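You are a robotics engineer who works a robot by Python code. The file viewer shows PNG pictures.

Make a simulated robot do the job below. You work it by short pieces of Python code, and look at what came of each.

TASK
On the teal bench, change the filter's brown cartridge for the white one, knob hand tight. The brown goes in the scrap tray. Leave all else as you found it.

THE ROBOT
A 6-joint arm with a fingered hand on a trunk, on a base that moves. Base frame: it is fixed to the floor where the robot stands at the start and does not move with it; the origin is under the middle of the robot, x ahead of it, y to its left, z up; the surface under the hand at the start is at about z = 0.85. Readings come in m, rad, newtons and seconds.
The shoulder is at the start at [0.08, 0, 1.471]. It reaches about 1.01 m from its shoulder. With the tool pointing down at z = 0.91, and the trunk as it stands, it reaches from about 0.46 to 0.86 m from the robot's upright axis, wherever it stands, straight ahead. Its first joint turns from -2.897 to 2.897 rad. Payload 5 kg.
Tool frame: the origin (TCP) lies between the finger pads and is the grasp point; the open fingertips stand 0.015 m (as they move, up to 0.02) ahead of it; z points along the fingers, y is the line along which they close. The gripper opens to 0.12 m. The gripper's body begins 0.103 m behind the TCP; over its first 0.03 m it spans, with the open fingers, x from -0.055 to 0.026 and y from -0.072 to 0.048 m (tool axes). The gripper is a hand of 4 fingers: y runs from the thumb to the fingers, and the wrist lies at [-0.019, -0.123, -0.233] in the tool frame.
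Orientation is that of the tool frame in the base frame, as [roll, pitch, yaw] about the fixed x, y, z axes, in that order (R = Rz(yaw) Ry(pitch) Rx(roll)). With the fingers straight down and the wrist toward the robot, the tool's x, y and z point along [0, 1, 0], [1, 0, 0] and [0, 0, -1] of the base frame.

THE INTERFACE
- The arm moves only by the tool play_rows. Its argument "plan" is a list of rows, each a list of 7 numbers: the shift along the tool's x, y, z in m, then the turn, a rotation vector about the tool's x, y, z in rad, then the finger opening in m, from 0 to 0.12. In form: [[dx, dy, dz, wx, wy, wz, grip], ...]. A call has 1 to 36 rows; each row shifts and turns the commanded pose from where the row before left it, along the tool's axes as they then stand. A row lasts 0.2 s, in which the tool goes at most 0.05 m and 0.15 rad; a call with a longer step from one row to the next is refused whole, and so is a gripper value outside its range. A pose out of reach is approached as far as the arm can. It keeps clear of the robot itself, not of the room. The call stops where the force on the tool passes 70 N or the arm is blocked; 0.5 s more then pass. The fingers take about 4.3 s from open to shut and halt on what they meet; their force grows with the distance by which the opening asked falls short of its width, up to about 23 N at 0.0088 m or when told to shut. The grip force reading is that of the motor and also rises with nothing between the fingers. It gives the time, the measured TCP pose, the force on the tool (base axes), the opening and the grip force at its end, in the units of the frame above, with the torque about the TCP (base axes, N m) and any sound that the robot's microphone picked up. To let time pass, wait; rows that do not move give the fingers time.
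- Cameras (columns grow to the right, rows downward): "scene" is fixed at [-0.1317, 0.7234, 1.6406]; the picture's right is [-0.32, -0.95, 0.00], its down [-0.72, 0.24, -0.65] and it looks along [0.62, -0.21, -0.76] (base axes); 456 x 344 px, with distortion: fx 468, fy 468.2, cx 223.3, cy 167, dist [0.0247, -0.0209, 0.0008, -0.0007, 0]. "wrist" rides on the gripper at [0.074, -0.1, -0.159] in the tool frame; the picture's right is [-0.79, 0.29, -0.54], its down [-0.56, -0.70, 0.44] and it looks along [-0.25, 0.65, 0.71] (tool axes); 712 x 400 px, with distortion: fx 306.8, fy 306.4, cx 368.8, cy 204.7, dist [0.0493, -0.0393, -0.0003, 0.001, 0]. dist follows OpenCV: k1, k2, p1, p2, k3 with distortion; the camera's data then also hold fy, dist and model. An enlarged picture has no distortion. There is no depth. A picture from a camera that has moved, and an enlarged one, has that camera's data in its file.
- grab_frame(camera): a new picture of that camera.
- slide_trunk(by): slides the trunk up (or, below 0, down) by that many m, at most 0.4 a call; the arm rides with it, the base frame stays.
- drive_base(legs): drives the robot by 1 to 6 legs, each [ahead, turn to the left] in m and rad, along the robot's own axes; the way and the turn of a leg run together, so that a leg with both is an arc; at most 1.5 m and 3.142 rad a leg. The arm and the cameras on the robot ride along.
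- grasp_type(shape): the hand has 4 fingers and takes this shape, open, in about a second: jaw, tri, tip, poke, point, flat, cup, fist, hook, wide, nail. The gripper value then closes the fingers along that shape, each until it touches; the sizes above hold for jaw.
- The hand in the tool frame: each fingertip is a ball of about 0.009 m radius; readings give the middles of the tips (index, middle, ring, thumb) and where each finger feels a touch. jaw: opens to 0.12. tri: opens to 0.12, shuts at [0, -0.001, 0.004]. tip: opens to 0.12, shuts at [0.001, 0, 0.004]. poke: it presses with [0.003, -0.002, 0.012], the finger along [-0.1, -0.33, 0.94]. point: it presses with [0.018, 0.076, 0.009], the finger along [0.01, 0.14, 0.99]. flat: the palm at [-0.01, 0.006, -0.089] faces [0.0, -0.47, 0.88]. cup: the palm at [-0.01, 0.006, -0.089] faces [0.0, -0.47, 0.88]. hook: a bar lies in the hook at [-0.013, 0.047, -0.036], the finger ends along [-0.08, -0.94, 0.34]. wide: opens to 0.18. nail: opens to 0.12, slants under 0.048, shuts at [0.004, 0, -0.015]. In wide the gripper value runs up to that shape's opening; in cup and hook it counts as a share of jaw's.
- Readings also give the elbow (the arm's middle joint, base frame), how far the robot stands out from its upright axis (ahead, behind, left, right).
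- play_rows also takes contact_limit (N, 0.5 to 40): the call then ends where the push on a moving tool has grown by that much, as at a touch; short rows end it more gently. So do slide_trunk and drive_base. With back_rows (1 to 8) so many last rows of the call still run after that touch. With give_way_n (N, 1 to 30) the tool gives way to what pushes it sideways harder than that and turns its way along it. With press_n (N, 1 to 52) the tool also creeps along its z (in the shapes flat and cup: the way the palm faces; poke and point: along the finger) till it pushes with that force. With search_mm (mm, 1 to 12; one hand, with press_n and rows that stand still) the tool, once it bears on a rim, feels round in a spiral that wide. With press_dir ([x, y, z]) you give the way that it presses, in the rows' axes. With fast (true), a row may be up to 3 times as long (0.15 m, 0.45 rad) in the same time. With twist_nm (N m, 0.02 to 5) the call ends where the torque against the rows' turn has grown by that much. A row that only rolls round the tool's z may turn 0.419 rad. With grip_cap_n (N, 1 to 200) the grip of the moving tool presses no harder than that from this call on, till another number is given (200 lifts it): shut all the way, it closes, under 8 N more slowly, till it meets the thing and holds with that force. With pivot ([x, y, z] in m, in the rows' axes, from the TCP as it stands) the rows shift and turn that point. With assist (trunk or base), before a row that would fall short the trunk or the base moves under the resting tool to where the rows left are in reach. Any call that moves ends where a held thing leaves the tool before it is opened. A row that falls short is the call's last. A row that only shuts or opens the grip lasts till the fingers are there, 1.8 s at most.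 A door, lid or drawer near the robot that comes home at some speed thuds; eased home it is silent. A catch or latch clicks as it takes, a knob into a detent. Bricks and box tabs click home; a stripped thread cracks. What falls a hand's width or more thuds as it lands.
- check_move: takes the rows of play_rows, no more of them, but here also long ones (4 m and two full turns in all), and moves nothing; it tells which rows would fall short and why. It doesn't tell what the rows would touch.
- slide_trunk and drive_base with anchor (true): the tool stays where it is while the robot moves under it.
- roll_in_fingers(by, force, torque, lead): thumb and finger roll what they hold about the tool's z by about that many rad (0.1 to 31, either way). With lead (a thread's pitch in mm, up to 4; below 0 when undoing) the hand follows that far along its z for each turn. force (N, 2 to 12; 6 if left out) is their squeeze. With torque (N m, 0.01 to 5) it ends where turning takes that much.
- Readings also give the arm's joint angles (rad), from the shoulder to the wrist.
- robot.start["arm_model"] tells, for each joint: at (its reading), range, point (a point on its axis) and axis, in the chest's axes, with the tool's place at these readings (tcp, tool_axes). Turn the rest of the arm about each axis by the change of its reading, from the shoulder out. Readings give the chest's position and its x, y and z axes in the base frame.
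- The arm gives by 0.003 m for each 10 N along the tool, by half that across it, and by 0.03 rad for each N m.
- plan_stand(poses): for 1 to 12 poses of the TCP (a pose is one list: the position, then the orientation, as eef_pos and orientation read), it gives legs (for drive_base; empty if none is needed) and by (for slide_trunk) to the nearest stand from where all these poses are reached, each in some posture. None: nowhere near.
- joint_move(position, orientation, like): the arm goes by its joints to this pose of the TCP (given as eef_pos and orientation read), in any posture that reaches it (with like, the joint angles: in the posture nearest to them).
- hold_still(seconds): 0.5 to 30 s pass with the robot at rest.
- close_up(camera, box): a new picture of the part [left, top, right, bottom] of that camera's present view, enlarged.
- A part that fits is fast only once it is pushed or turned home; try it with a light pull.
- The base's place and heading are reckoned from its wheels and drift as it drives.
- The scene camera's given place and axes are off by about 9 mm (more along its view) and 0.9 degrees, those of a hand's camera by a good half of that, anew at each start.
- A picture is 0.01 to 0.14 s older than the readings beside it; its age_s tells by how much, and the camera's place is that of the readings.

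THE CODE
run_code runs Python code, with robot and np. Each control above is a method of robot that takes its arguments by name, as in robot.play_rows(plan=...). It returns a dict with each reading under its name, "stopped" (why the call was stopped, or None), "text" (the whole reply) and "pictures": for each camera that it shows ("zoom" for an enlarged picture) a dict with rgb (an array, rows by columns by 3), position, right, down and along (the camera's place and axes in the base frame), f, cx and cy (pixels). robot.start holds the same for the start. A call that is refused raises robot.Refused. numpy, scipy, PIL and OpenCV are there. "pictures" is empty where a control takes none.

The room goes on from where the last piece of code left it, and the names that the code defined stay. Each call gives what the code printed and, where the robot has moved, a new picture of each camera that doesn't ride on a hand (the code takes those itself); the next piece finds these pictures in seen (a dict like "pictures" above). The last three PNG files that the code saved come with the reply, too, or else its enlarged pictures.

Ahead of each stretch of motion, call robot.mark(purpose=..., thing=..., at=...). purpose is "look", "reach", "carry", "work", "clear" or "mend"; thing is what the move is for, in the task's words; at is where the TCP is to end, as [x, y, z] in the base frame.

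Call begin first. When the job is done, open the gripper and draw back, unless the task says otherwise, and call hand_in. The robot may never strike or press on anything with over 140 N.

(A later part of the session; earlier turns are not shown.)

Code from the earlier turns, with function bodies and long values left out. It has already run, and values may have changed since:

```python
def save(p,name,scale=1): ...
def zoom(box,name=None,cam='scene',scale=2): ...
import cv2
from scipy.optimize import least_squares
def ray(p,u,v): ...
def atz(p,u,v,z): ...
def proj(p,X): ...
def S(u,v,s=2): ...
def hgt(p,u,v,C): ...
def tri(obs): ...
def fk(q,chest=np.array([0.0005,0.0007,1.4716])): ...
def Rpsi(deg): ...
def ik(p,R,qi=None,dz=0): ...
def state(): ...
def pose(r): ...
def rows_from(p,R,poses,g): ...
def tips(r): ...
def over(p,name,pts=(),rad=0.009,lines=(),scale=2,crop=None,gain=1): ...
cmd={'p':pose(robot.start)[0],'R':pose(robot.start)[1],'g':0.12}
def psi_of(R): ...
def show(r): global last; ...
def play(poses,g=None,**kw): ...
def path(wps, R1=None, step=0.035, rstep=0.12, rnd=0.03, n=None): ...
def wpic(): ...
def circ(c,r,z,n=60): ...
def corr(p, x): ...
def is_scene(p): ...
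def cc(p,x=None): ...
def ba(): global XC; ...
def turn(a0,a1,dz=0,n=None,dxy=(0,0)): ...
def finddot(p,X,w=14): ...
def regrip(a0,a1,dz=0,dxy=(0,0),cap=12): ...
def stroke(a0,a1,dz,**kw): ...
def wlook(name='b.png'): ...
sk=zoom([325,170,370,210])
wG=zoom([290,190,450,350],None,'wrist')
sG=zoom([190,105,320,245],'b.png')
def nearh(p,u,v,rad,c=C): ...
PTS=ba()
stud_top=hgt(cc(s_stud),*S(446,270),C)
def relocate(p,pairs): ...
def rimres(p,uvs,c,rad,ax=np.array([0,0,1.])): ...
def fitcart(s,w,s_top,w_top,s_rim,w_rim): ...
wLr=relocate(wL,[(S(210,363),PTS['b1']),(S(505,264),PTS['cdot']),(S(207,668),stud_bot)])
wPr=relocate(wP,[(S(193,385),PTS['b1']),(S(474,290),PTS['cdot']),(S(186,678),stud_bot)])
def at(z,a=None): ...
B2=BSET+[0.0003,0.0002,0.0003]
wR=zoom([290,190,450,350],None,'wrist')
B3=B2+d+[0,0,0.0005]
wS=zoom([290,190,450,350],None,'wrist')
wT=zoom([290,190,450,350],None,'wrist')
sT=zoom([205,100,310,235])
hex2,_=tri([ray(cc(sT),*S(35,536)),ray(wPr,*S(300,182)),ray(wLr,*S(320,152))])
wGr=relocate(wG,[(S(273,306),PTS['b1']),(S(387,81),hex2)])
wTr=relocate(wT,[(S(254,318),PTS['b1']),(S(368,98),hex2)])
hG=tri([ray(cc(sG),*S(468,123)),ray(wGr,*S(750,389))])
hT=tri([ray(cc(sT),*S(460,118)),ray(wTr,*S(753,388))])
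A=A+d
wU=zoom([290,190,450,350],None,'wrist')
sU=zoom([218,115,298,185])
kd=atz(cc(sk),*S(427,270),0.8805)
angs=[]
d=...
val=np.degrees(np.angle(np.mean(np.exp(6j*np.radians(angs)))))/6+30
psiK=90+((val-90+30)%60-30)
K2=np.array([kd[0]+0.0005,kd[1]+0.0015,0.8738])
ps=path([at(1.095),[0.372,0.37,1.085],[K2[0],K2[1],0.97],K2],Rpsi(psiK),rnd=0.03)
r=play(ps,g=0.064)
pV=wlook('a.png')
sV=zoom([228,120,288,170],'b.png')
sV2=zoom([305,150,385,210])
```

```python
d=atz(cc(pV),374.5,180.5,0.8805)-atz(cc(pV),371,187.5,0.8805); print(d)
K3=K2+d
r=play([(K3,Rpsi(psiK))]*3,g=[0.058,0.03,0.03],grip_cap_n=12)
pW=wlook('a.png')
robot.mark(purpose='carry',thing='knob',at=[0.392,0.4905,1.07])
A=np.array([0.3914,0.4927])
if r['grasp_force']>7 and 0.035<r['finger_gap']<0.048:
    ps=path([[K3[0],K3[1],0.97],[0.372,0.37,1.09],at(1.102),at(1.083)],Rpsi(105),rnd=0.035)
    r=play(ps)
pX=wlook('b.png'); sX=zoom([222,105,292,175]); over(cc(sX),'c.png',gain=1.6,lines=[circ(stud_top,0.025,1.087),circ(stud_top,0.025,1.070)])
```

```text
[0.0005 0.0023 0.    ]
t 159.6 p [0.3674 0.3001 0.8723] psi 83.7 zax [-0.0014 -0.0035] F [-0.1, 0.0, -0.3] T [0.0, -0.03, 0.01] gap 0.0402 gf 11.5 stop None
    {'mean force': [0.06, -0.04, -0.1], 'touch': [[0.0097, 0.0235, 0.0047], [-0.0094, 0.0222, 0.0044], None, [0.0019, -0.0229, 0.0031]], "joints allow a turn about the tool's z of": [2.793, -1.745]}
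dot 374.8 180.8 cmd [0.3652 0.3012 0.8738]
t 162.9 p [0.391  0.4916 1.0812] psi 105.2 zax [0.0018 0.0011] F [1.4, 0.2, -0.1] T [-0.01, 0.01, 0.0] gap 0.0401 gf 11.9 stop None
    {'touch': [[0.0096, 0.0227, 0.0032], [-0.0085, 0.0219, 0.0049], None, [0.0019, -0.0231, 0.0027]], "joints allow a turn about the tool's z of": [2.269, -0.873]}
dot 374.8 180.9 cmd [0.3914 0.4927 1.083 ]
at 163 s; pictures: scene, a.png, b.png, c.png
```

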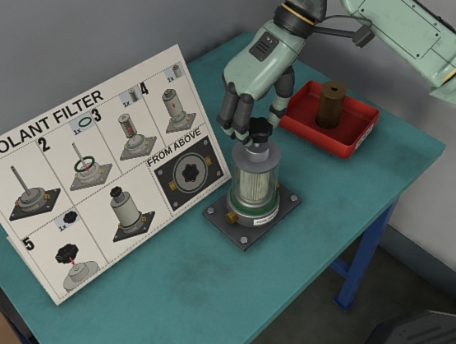

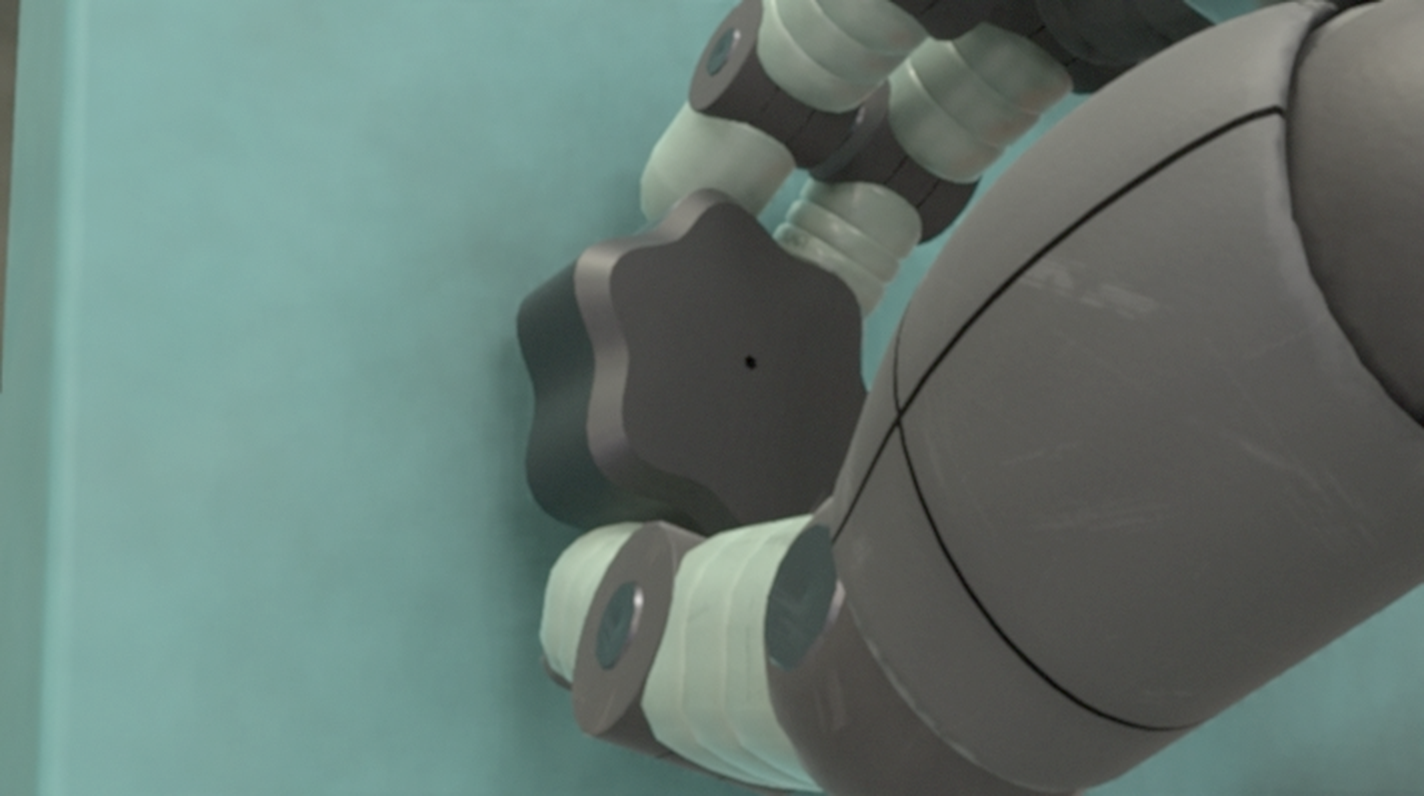

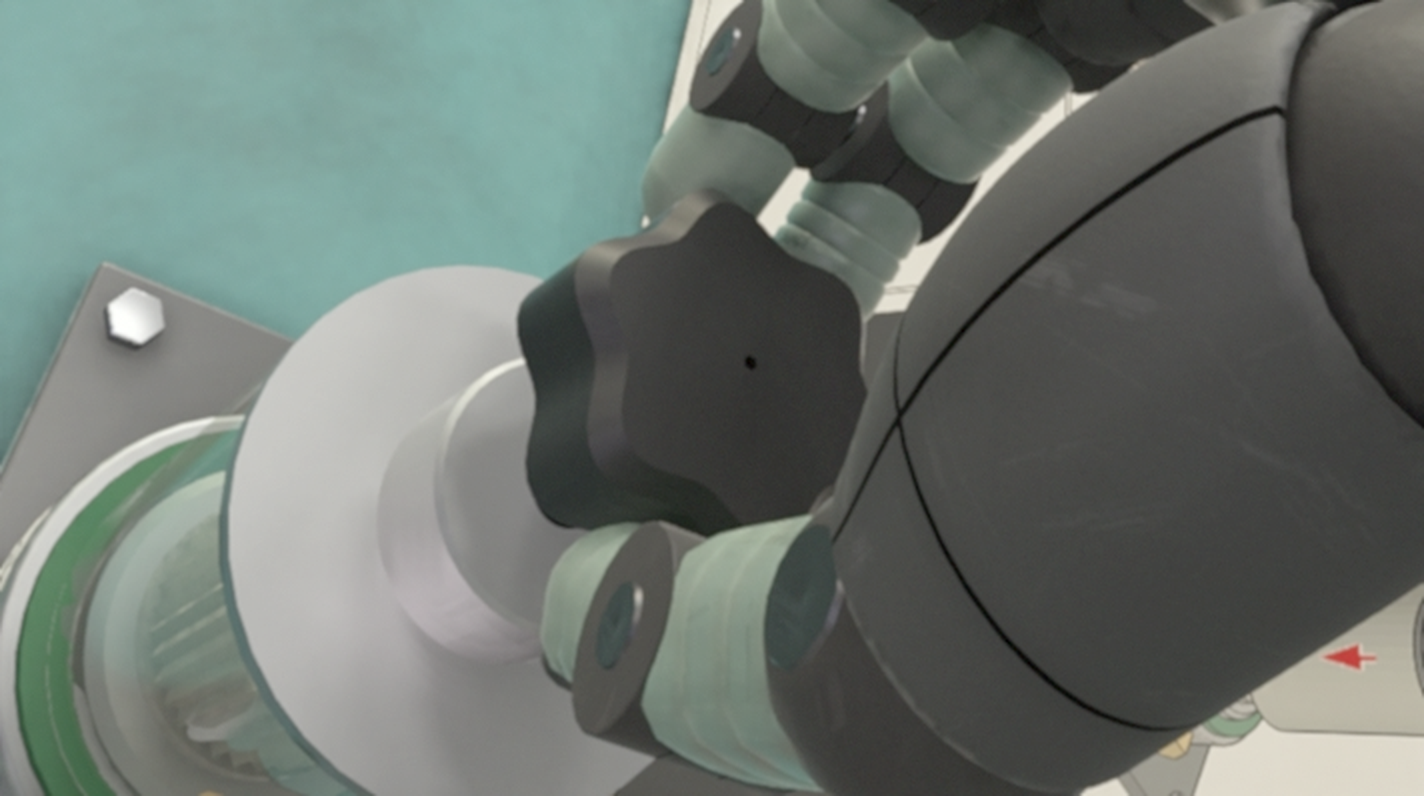

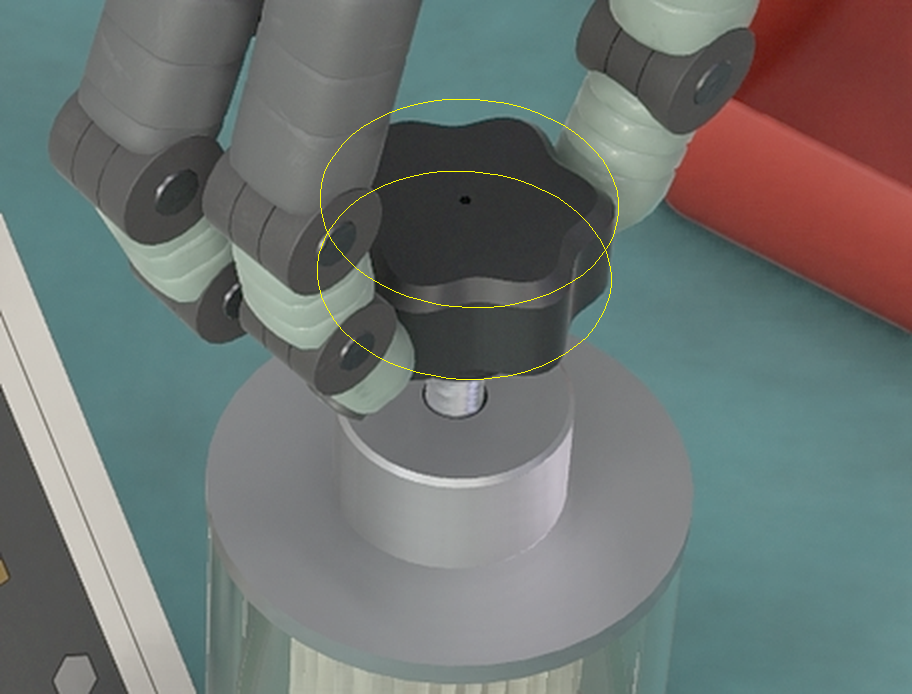

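```python
def relocate2(p,pairs,rims):
    p=cc(p)
    def f(x):
        q=corr(p,x); return np.concatenate([x[:3]/0.003,x[3:]/0.0012]+[(proj(q,X)[0]-np.array(uv))/1.0 for uv,X in pairs]+[rimres(q,[S(*u) for u in uvs],c,rad)/0.0004 for uvs,c,rad in rims])
    s=least_squares(f,np.zeros(6),x_scale=0.001); print('reloc',s.x,s.fun[6:].round(1)); return corr(p,s.x)
# bowl lid from the scene camera
so=least_squares(lambda x:rimres(cc(sV),[S(*q) for q in [(92,468),(774,480),(425,220),(150,325),(710,330),(150,615),(720,615)]],np.r_[x[:2],1.0173],x[2])*1000,[0.392,0.49,0.0435]); print(so.x,so.fun)
lid=np.r_[so.x[:2],1.0173]
pXr=relocate2(pX,[(S(135,317),PTS['b2'])],[([(229,520),(292,345),(465,265),(262,690),(355,795)],lid,so.x[2])])
kx,e=tri([ray(cc(sX),*S(465.5,200)),ray(pXr,374.8,180.9)]); print(kx,e,'off',kx[:2]-stud_top[:2])
# knob dot in the tool frame
pm,Rm=pose(last); o,dd=ray(cc(pX),374.8,180.9); X=o+dd*np.linalg.norm(kx-pXr['position']); KT=Rm.T@(X-pm); print('in tool',KT)
```

```text
[0.3921 0.4899 0.0438] [-0.3139 -0.1132  0.1115 -0.3728  0.431   0.6645 -0.4071]
reloc [-0.001  -0.0022 -0.0018 -0.0006 -0.0008  0.0014] [-0.3  0.9 -1.5  0.   0.6  1.   1.5]
[0.3887 0.4921 1.0908] [np.float64(9.36435162587723e-05), np.float64(9.364351625866471e-05)] off [-0.0033  0.0021]
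in tool [ 0.0014  0.0001 -0.0109]
at 163 s; pictures: none, as the robot has not moved
```

```python
from scipy.ndimage import map_coordinates
def edges(p,c,rad,angs,w=4):
    a=cv2.GaussianBlur(np.asarray(p['rgb']).astype(np.float32),(0,0),0.8); out=[]
    for t in np.radians(angs):
        e=np.array([np.cos(t),np.sin(t),0]); u=proj(p,c+rad*e)[0]; tg=proj(p,c+rad*np.array([np.cos(t+.01),np.sin(t+.01),0]))[0]-u; n=np.array([tg[1],-tg[0]])/np.linalg.norm(tg)
        s=np.arange(-w,w+.01,.25); P=u+s[:,None]*n
        if P.min()<1 or P[:,0].max()>a.shape[1]-2 or P[:,1].max()>a.shape[0]-2: continue
        v=map_coordinates(a[:,:,0],[P[:,1],P[:,0]],order=3); g=np.abs(np.gradient(v)); i=g.argmax()
        if g[i]>1.5 and 0<i<len(s)-1: out.append(tuple((P[i]+.5)*2-.5))
    return out
E=edges(cc(sV),lid,0.0438,range(0,360,5),3)
so=least_squares(lambda x:rimres(cc(sV),[S(*q) for q in E],np.r_[x[:2],1.0173],x[2])*1000,[0.392,0.49,0.0435],loss='soft_l1',f_scale=0.1); print(so.x,len(E),np.std(so.fun))
lid=np.r_[so.x[:2],1.0173]; RL=so.x[2]
E=[q for q in edges(pXr,lid,RL,range(0,360,4),3) if q[0]<535 or (q[1]>755 and 590<q[0]<660)]
E=[q for q,e in zip(E,rimres(pXr,[S(*u) for u in E],lid,RL)) if abs(e)<0.0012]
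pXr=relocate2(pX,[(S(135,317),PTS['b2']),(S(104,265),PTS['pc2'])],[(E,lid,RL)])
kx,e=tri([ray(cc(sX),*S(465.5,200)),ray(pXr,374.8,180.9)]); print(kx,e,'off',kx[:2]-stud_top[:2])
print('raw',tri([ray(cc(sX),*S(465.5,200)),ray(cc(pX),374.8,180.9)]))
for z in (1.088,1.089,1.090,1.091): print(z,atz(cc(sX),*S(465.5,200),z)[:2]-stud_top[:2],atz(pXr,374.8,180.9,z)[:2]-stud_top[:2])
print('bench dist',np.linalg.norm(atz(cc(pW),374.8,180.8,0.8805)-cc(pW)['position']),np.linalg.norm(atz(cc(pV),374.5,180.5,0.8805)-cc(pV)['position']),'now',np.linalg.norm(kx-pXr['position']))
over(pXr,'a.png',lines=[circ(lid,RL,1.0173),circ(lid,0.0207,1.0173),circ(lid,0.0207,1.038),circ(stud_top,0.025,1.087)],gain=1.5)
```

```text
[0.3924 0.4898 0.0436] 52 0.06223768312092164
reloc [-0.0007 -0.0035 -0.0012 -0.0003 -0.      0.0007] [ 0.5 -0.5 -1.3  0.9  0.1 -0.2  0.1  0.   0.   0.   0.1 -0.1  0.1 -0.  -0.2  0.1 -0.2  0.1  0.   0.1  0.1 -0.  -0.1  0.1  0.  -0.   0.1 -0.1  0.2  0.   0.2
 -0.  -0.   0.1 -0.1  0.2 -0.2  0.3 -0.1  0.1  0.3 -0.1  0.4]
[0.3894 0.4919 1.0903] [np.float64(1.9847091656500272e-05), np.float64(1.984709165654721e-05)] off [-0.0026  0.0019]
raw (array([0.3896, 0.4921, 1.0906]), [np.float64(0.00046758531400085447), np.float64(0.0004675853140009837)])
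1.088 [-0.0005  0.0009] [-0.0019  0.0036]
1.089 [-0.0014  0.0014] [-0.0022  0.0029]
1.09 [-0.0023  0.0018] [-0.0025  0.0021]
1.091 [-0.0033  0.0022] [-0.0028  0.0013]
bench dist 0.19859459300304608 0.1971197619493295 now 0.19713663561551004
at 163 s; pictures: a.png
```

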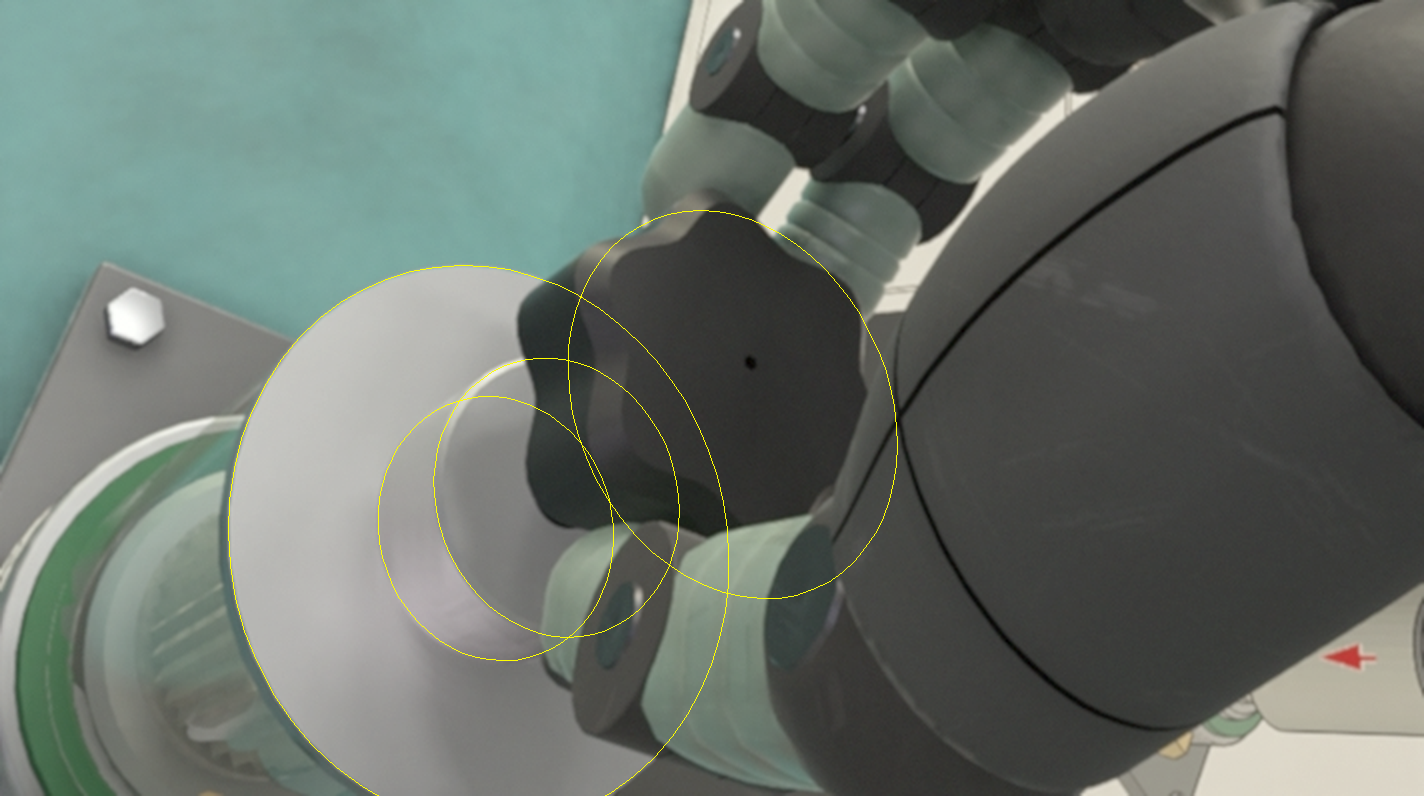

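```python
KT=np.array([0.0013,0.0004,0]); AX0=np.r_[cmd['p'][:2]+[0.0024,-0.0019],0]+Rpsi(105)@KT; print(AX0)
def kp(psi,z,kt=None):
    kt=KT if kt is None else kt
    R=Rpsi(psi); p=AX0-R@kt; p[2]=z; return (p,R)
r=play([kp(105,z) for z in (1.080,1.077,1.074,1.072,1.070,1.068,1.066,1.064,1.062)],contact_limit=3)
pY=wlook('a.png'); sY=zoom([222,105,292,175]); over(cc(sY),'b.png',gain=1.6,lines=[circ(stud_top,0.025,1.0725),circ(stud_top,0.025,1.0555)])
uv=finddot(sY,np.r_[stud_top[:2],1.077]); print(uv,hgt(cc(sY),*uv,stud_top))
```

```text
[0.3924 0.4908 0.    ]
t 164.9 p [0.394  0.4902 1.0677] psi 105.0 zax [0.005  0.0007] F [0.5, -0.6, -0.9] T [-0.02, -0.01, -0.05] gap 0.0405 gf 11.5 stop stopped in row 8: the force on the tool changed by as much as was asked; the commanded pose now lies on the row's line, as far along as the tool got
    {'touch': [[0.0102, 0.0227, 0.0036], [-0.0085, 0.0217, 0.0051], None, [0.0016, -0.0236, 0.0026]], "joints allow a turn about the tool's z of": [2.443, -0.873], 'stopped in row 8': "the force on the tool changed by as much as was asked; the commanded pose now lies on the row's line, as far along as the tool got"}
dot 374.4 181.7 cmd [0.3938 0.4908 1.062 ]
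(np.float64(231.83086174720822), np.float64(125.14599950440481)) [0.392  0.4902 1.0753]
at 165 s; pictures: scene, a.png, b.png
```

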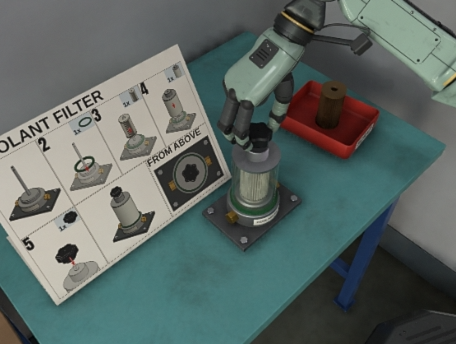

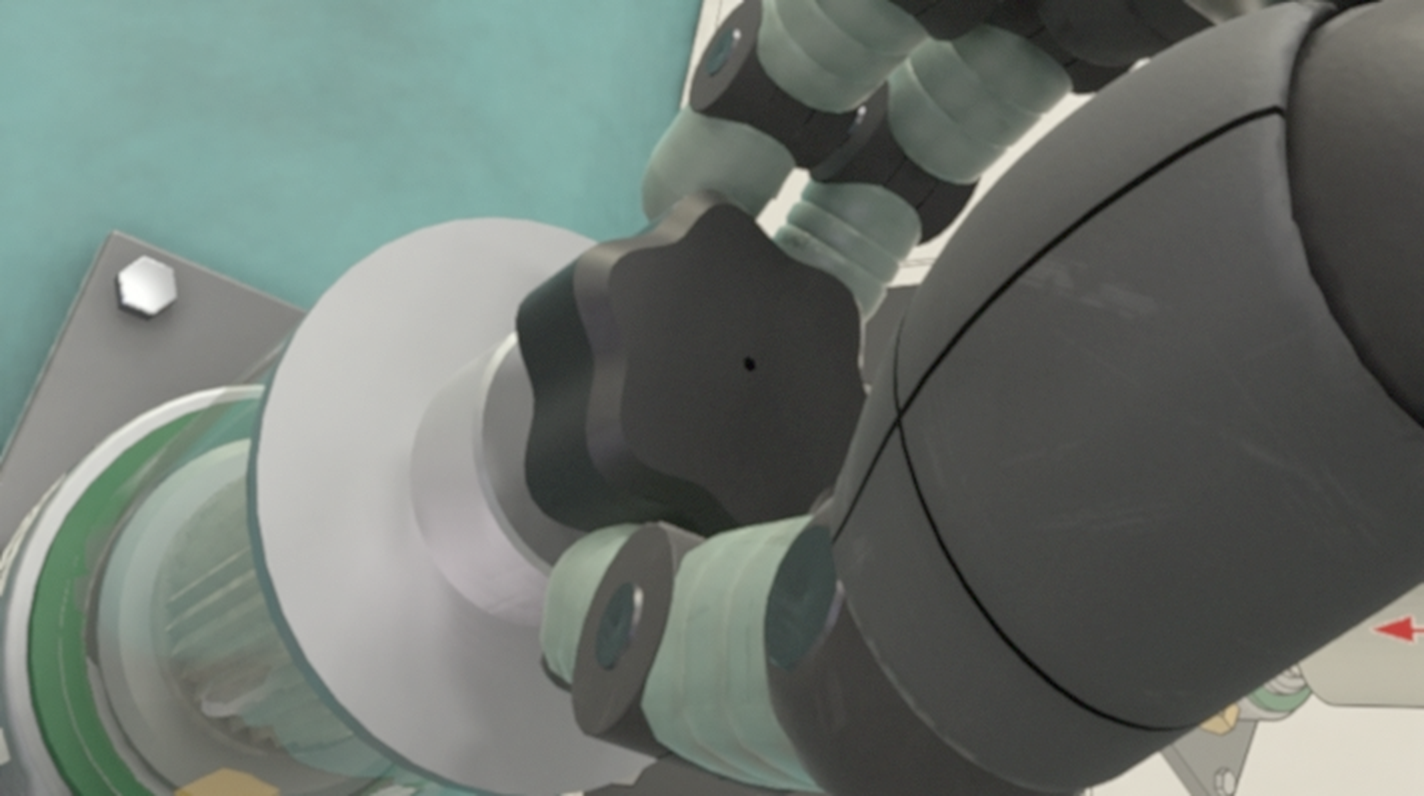

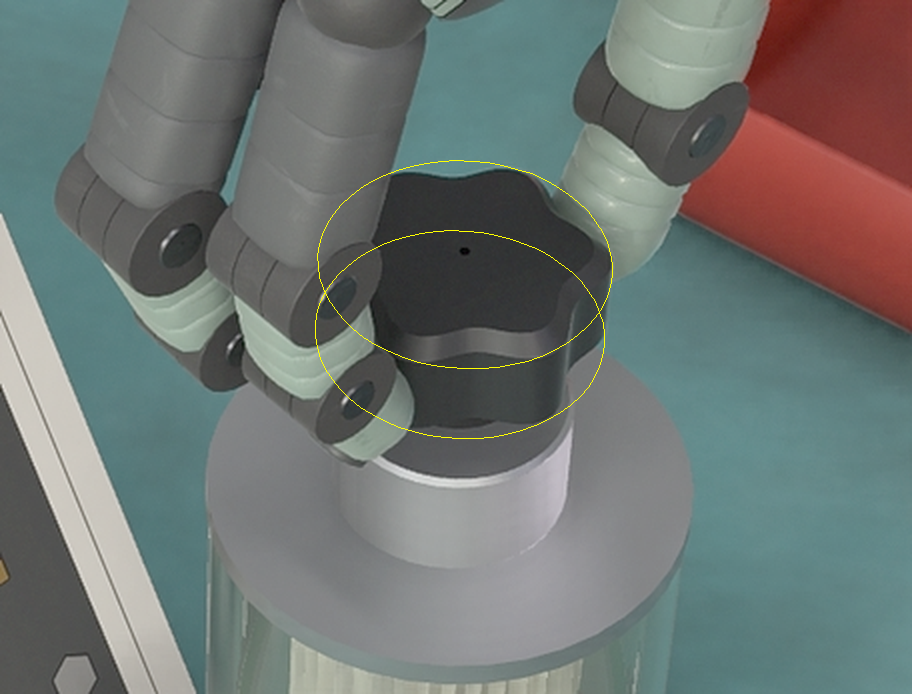

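```python
cmd['p'],cmd['R']=kp(105,1.0683)
robot.mark(purpose='work',thing='knob',at=[0.392,0.4905,1.062])
def kturn(a0,a1,z1,kt0=None,kt1=None,n=None):
    n=n or max(2,int(np.ceil(abs(a1-a0)/18))); z0=cmd['p'][2]
    kt0=KT if kt0 is None else kt0; kt1=kt0 if kt1 is None else kt1
    t=np.arange(1,n+1)/n; u=0.5*t+0.5*(3*t*t-2*t**3)
    return [kp(a0+(a1-a0)*ui,z0+(z1-z0)*ui,kt0+(kt1-kt0)*ui) for ui in u]
def knobz(name='a.png'):
    p=zoom([290,190,450,350],None,'wrist')
    a=cv2.GaussianBlur(np.asarray(p['rgb']).astype(np.float32).mean(2),(0,0),1.2); w=18
    u0,v0=372-w,186-w; sub=a[v0:v0+2*w+1,u0:u0+2*w+1]; m=np.median(sub); d=np.clip(m-sub-(m-sub.min())*0.5,0,None)
    yy,xx=np.mgrid[:d.shape[0],:d.shape[1]]; uv=(u0+(d*xx).sum()/d.sum(),v0+(d*yy).sum()/d.sum())
    q=cc(p)
    for wd in (7,3):
        E=[e for e in edges(q,lid,RL,range(0,360,4),wd) if e[0]<520]
        if len(E)<6: break
        q0_=cc(p)
        s=least_squares(lambda x:np.r_[x[:3]/0.003,x[3:]/0.001,rimres(corr(q0_,x),[S(*e) for e in E],lid,RL)/0.0004],np.zeros(6),x_scale=0.001,loss='soft_l1'); q=corr(q0_,s.x)
    X=hgt(q,*uv,stud_top); print('dot px',np.round(uv,1),'knob top',X,len(E)); over(q,name,lines=[circ(lid,RL,1.0173)],gain=1.6); return X[2],p
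print(knobz()[0])
ps=[kp(105,1.0668)]; cmd_save=cmd['p'].copy(); cmd['p']=ps[0][0]; ps+=kturn(105,-28,1.066,n=10); cmd['p']=cmd_save
r=play(ps+[ps[-1]]*2,twist_nm=0.25)
zk,_=knobz(); sZ=zoom([222,105,292,175]); over(cc(sZ),'b.png',gain=1.6,lines=[circ(stud_top,0.025,1.0725),circ(stud_top,0.025,1.0555)])
```

```text
dot px [374.3 181.6] knob top [0.3919 0.49   1.0753] 40
1.0753363450815885
t 167.5 p [0.3913 0.4895 1.0656] psi -28.4 zax [ 0.0023 -0.0012] F [-1.7, 5.0, 3.1] T [0.07, 0.03, 0.06] gap 0.0405 gf 12.2 stop None
    {'mean force': [-1.72, 2.87, 2.85], 'touch': [[0.0103, 0.0222, 0.0037], [-0.0091, 0.021, 0.0042], None, [0.002, -0.0233, 0.0042]], "joints allow a turn about the tool's z of": [0.0, -3.316]}
dot px [372.4 181.9] knob top [0.3926 0.4903 1.0751] 33
at 168 s; pictures: scene, a.png, b.png
```

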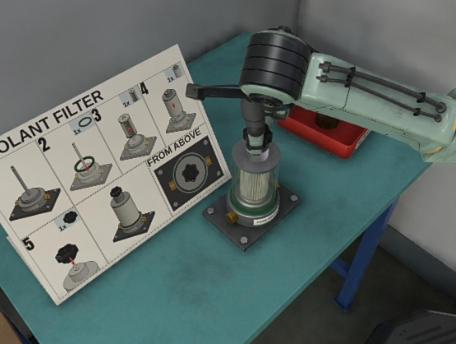

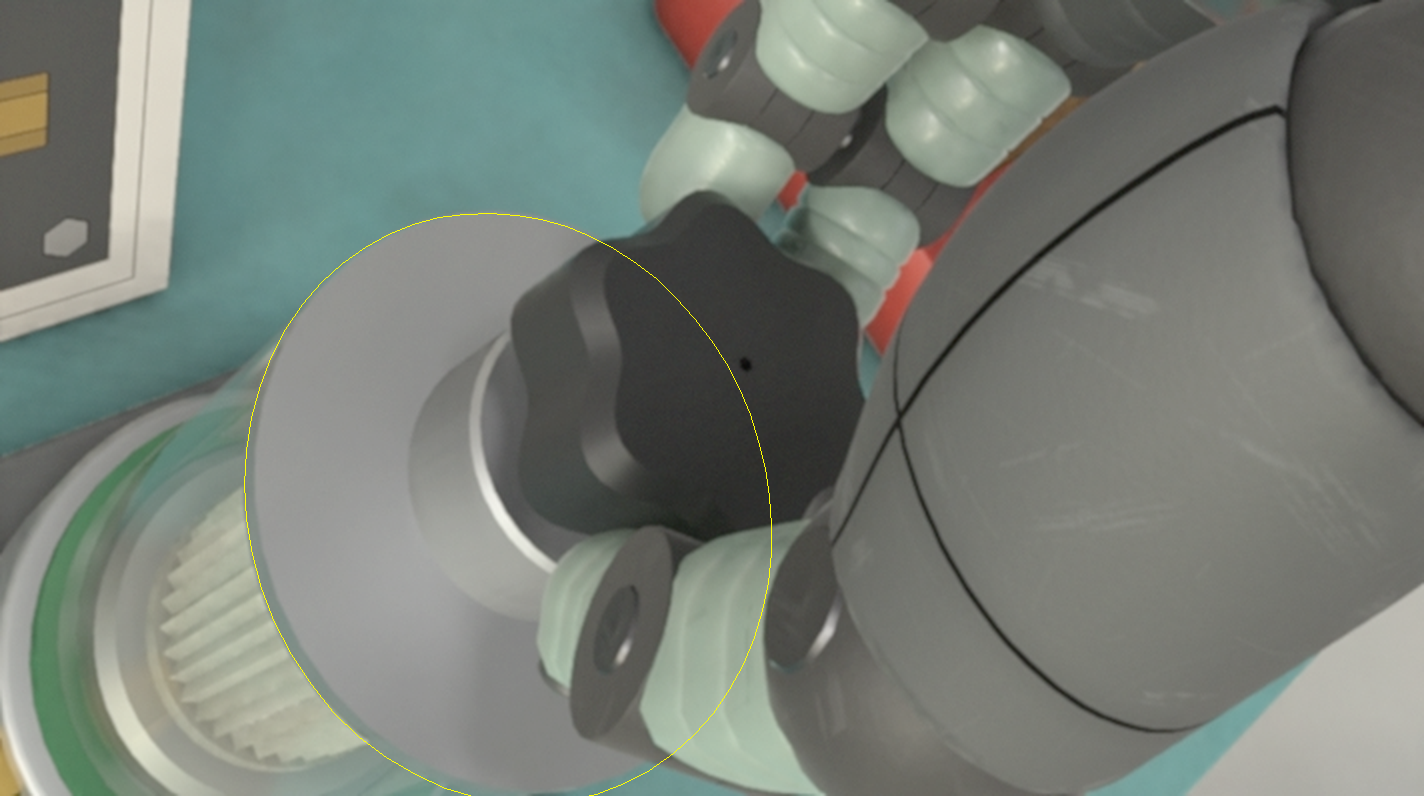

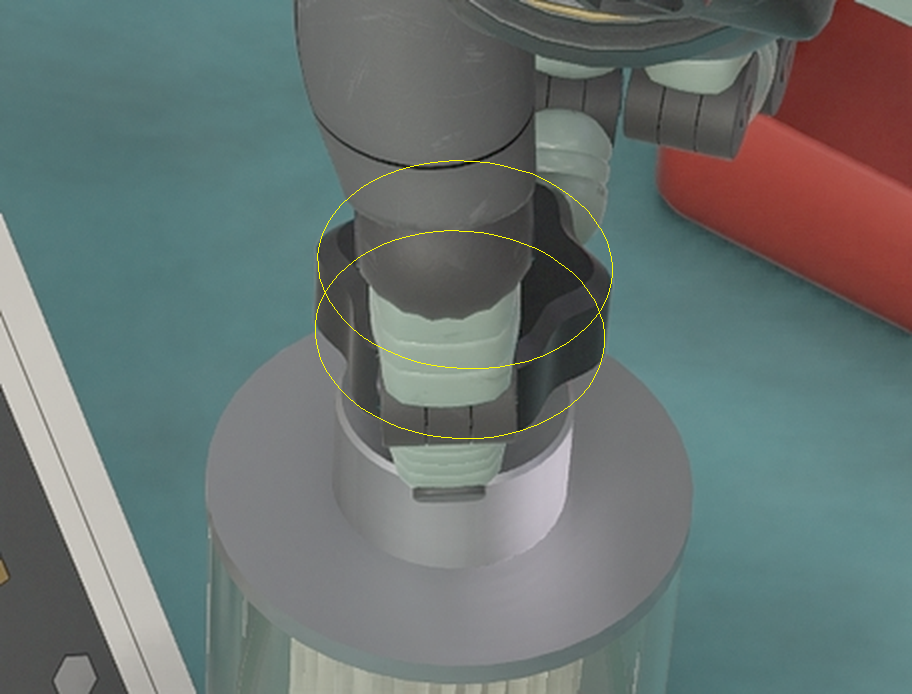

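```python
AX0=AX0+[0,0.0002,0]; Z=np.zeros(3)
def kregrip(a0,a1,z1,kt0=Z,cap=12):
    back=kturn(a0,a1,z1,kt0,Z)
    ps=[(cmd['p'],cmd['R'])]+back+[back[-1]]
    return play(ps,g=[0.06]*(1+len(back))+[0.03],grip_cap_n=cap)
zc=1.0682; on=133; H=[]
r=kregrip(-28,152,zc,KT); KT=Z
H.append((on,knobz()[0]))
for i in range(3):
    r=play(kturn(152,-28,zc-0.0014),twist_nm=0.3)
    if r['stopped']: break
    on+=180; zc-=0.00075
    r=kregrip(-28,152,zc)
    if r['stopped']: break
    H.append((on,knobz()[0]))
    if i>=1 and H[-1][1]>H[0][1]-0.0005: break
print(H)
```

```text
t 173.6 p [0.3943 0.491  1.0672] psi 152.0 zax [-0.0014  0.0007] F [1.2, 0.4, -0.3] T [0.0, 0.02, 0.01] gap 0.0409 gf 12.0 stop None
    {'touch': [[0.0093, 0.0216, 0.0046], [-0.0092, 0.0237, 0.0044], None, [0.0, -0.0233, 0.0024]], "joints allow a turn about the tool's z of": [3.142, -0.175]}
dot px [382.7 184.3] knob top [0.3921 0.49   1.0752] 39
t 176.3 p [0.3927 0.4911 1.0658] psi -28.4 zax [0.0068 0.0009] F [-1.3, 3.9, 0.1] T [0.03, 0.07, 0.04] gap 0.0396 gf 12.2 stop None
    {'touch': [[0.01, 0.0227, 0.0053], [-0.0087, 0.0222, 0.0035], None, [0.0015, -0.0243, 0.0043]], "joints allow a turn about the tool's z of": [0.0, -3.316]}
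t 181.9 p [0.3912 0.4904 1.0667] psi 151.9 zax [0.0024 0.0032] F [-0.3, -0.4, -0.4] T [0.04, 0.01, 0.05] gap 0.0418 gf 12.9 stop None
    {'touch': [[0.0087, 0.0215, 0.0056], [-0.0085, 0.0215, 0.0045], None, [0.0007, -0.0245, 0.0034]], "joints allow a turn about the tool's z of": [3.142, -0.175]}
dot px [381.5 188.7] knob top [0.3919 0.49   1.0741] 38
t 184.8 p [0.3918 0.491  1.0653] psi -28.2 zax [ 0.0028 -0.0003] F [1.8, 3.6, -1.1] T [0.07, 0.02, 0.07] gap 0.0405 gf 12.0 stop None
    {'touch': [[0.0098, 0.022, 0.0049], [-0.009, 0.0211, 0.0036], None, [0.0011, -0.0239, 0.0024]], "joints allow a turn about the tool's z of": [0.0, -3.316]}
t 190.0 p [0.3928 0.4897 1.0652] psi 152.1 zax [-0.0023 -0.001 ] F [0.0, -0.3, 0.4] T [0.02, 0.0, -0.01] gap 0.0414 gf 11.9 stop None
    {'touch': [[0.0091, 0.0223, 0.0047], [-0.0093, 0.0229, 0.0044], None, [0.0011, -0.0232, 0.003]], "joints allow a turn about the tool's z of": [3.142, -0.175]}
dot px [380.1 186.8] knob top [0.3919 0.49   1.0733] 38
t 192.8 p [0.3933 0.4912 1.0639] psi -28.3 zax [-0.     -0.0034] F [-1.2, 4.8, 0.0] T [0.02, 0.01, 0.02] gap 0.0402 gf 12.1 stop None
    {'touch': [[0.0099, 0.0218, 0.0039], [-0.0093, 0.0208, 0.0038], None, [0.0018, -0.0239, 0.0038]], "joints allow a turn about the tool's z of": [0.0, -3.316]}
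t 198.4 p [0.3921 0.4898 1.0652] psi 151.9 zax [-0.0033 -0.0028] F [-0.3, -0.9, -1.1] T [0.02, 0.02, 0.02] gap 0.0425 gf 12.0 stop None
    {'touch': [[0.0085, 0.0235, 0.0042], [-0.0088, 0.0233, 0.0045], None, [0.0013, -0.024, 0.0031]], "joints allow a turn about the tool's z of": [3.142, -0.175]}
dot px [380.6 187.8] knob top [0.3921 0.49   1.0728] 38
[(133, np.float64(1.0752198731737406)), (313, np.float64(1.074124520765708)), (493, np.float64(1.0733224722749988)), (673, np.float64(1.0728380569935707))]
at 198 s; pictures: scene, a.png
```

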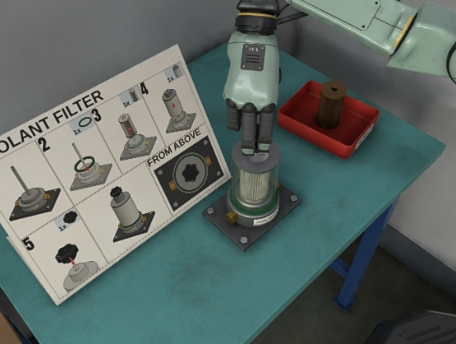

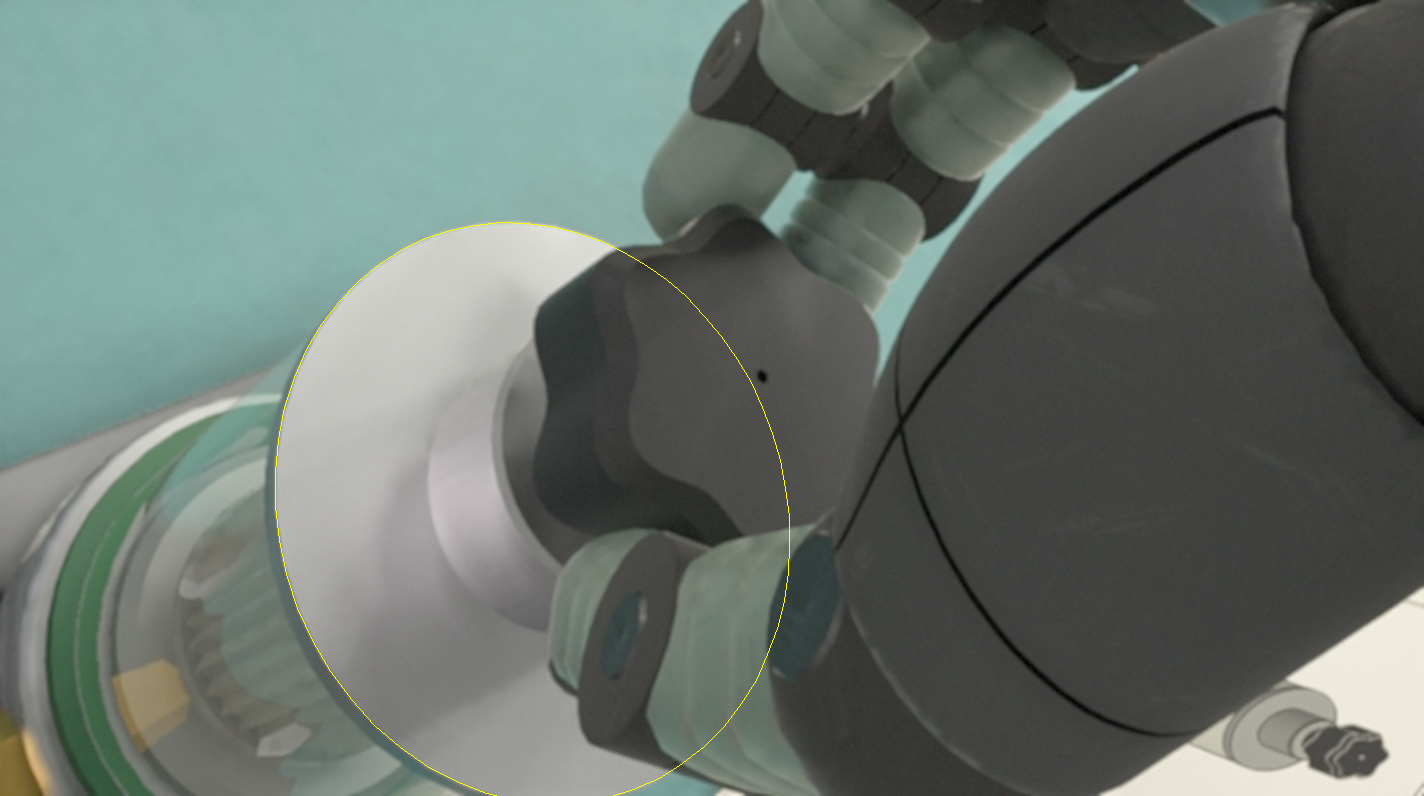

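```python
dA=np.array([0.0002,0.0012,0]); AX0=AX0+dA; kt=Rpsi(152).T@dA
for i in range(3):
    r=play(kturn(152,-28,zc-0.0012,kt),twist_nm=0.3)
    if r['stopped']: break
    on+=180; zc-=0.00075
    r=kregrip(-28,152,zc,kt); kt=Z
    if r['stopped']: break
    H.append((on,round(float(knobz()[0]),4)))
print(H)
```

```text
t 201.3 p [0.3938 0.4933 1.0639] psi -27.9 zax [ 0.0027 -0.0026] F [0.0, 0.8, -0.2] T [0.02, -0.03, 0.01] gap 0.0412 gf 12.6 stop None
    {'touch': [[0.0087, 0.0227, 0.0047], [-0.0089, 0.0216, 0.0042], None, [0.0005, -0.023, 0.0027]], "joints allow a turn about the tool's z of": [0.0, -3.316]}
t 206.7 p [0.393  0.4918 1.0642] psi 152.0 zax [-0.0009  0.0016] F [0.7, 0.1, 0.5] T [-0.03, -0.05, -0.01] gap 0.04 gf 11.7 stop None
    {'touch': [[0.01, 0.0212, 0.005], [-0.0098, 0.0207, 0.0046], None, [0.0007, -0.0244, 0.0029]], "joints allow a turn about the tool's z of": [3.142, -0.175]}
dot px [373.6 188.5] knob top [0.392  0.49   1.0721] 39
t 209.5 p [0.3936 0.4922 1.0643] psi -28.2 zax [-0.0005  0.0003] F [-1.3, -1.3, -0.4] T [-0.02, 0.0, 0.0] gap 0.0395 gf 12.0 stop None
    {'touch': [[0.0103, 0.0217, 0.0049], [-0.0087, 0.021, 0.0039], None, [0.0012, -0.0246, 0.003]], "joints allow a turn about the tool's z of": [0.0, -3.316]}
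t 214.9 p [0.393  0.4909 1.0632] psi 151.8 zax [-0.      0.0012] F [0.5, 0.6, 0.6] T [-0.03, 0.01, -0.01] gap 0.0405 gf 11.4 stop None
    {'touch': [[0.0099, 0.0219, 0.0048], [-0.0093, 0.0217, 0.0043], None, [0.0016, -0.0244, 0.0032]], "joints allow a turn about the tool's z of": [3.142, -0.175]}
dot px [374.1 188.8] knob top [0.392  0.49   1.0711] 39
t 217.7 p [0.3927 0.4895 1.0632] psi -28.1 zax [0.0092 0.0053] F [-1.7, -0.4, -0.5] T [-0.01, 0.05, 0.0] gap 0.0396 gf 12.2 stop None
    {'touch': [[0.01, 0.0224, 0.0056], [-0.0098, 0.0204, 0.0039], None, [0.0015, -0.0239, 0.0029]], "joints allow a turn about the tool's z of": [0.0, -3.316]}
t 222.9 p [0.3934 0.4918 1.0627] psi 151.9 zax [0.0004 0.002 ] F [1.3, 1.0, 0.8] T [0.01, 0.03, -0.02] gap 0.041 gf 12.3 stop None
    {'touch': [[0.0105, 0.0214, 0.005], [-0.009, 0.0222, 0.0043], None, [0.0004, -0.0228, 0.0027]], "joints allow a turn about the tool's z of": [3.142, -0.175]}
dot px [374.3 185.8] knob top [0.392  0.49   1.0704] 39
[(133, np.float64(1.0752198731737406)), (313, np.float64(1.074124520765708)), (493, np.float64(1.0733224722749988)), (673, np.float64(1.0728380569935707)), (853, 1.0721), (1033, 1.0711), (1213, 1.0704)]
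at 223 s; pictures: scene, a.png
```

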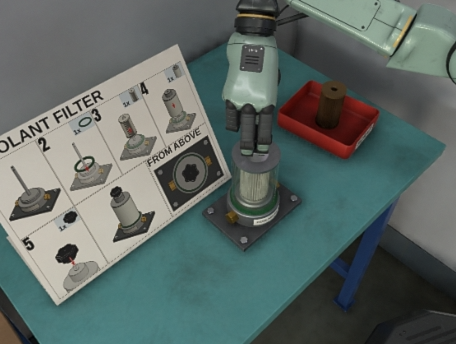

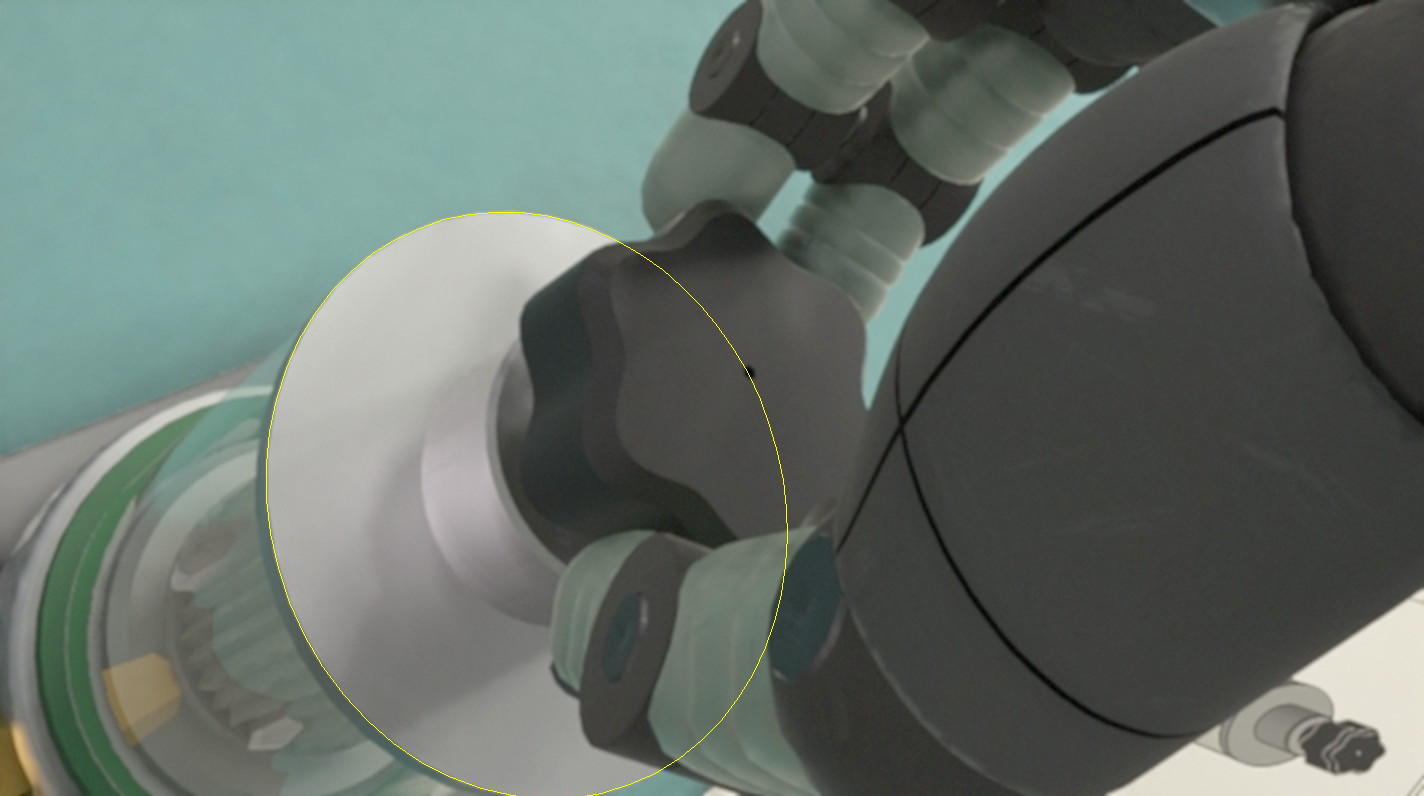

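```python
r=play(kturn(152,-28,zc-0.0008,n=16),twist_nm=0.25)
if not r['stopped']:
    on+=180; zc-=0.0006
    r=kregrip(-28,152,zc,cap=20); print(on,knobz()[0])
    r=play([kp(a,zc-0.00075*(152-a)/180) for a in np.linspace(152,-28,31)[1:]],twist_nm=0.25)
zk,pT=knobz(); sZ=zoom([222,105,292,175]); over(cc(sZ),'b.png',gain=1.6,lines=[circ(stud_top,0.025,1.0663)])
```

```text
t 226.5 p [0.3932 0.4902 1.0618] psi -28.0 zax [0.0055 0.0027] F [-1.3, -1.3, 0.0] T [-0.01, 0.02, 0.03] gap 0.0401 gf 11.8 stop None
    {'touch': [[0.0095, 0.0222, 0.0047], [-0.0085, 0.021, 0.0042], None, [0.0012, -0.0223, 0.0033]], "joints allow a turn about the tool's z of": [0.0, -3.316]}
t 231.9 p [0.3931 0.4903 1.0615] psi 152.1 zax [-0.0023 -0.001 ] F [-1.6, -0.7, -0.2] T [0.04, 0.07, 0.03] gap 0.0386 gf 20.2 stop None
    {'touch': [[0.0098, 0.0213, 0.0047], [-0.0099, 0.0206, 0.0042], None, [0.001, -0.0243, 0.0035]], "joints allow a turn about the tool's z of": [3.142, -0.175]}
dot px [376.4 191.1] knob top [0.392  0.49   1.0695] 37
1393 1.069522682334955
t 236.2 p [0.3924 0.4918 1.0622] psi 49.1 zax [-0.0017  0.0102] F [-2.0, 0.1, 0.8] T [-0.02, 0.05, 0.3] gap 0.0374 gf 19.1 stop stopped in row 18: the torque grew by the amount asked; the commanded pose is now the measured one
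    {'touch': [[0.0099, 0.0215, 0.0056], [-0.0098, 0.0209, 0.0036], None, [-0.0003, -0.0242, 0.0038]], "joints allow a turn about the tool's z of": [1.396, -1.92], 'stopped in row 18': 'the torque grew by the amount asked; the commanded pose is now the measured one'}
dot px [376.1 191.4] knob top [0.3919 0.4901 1.0693] 34
at 236 s; pictures: scene, a.png, b.png
```

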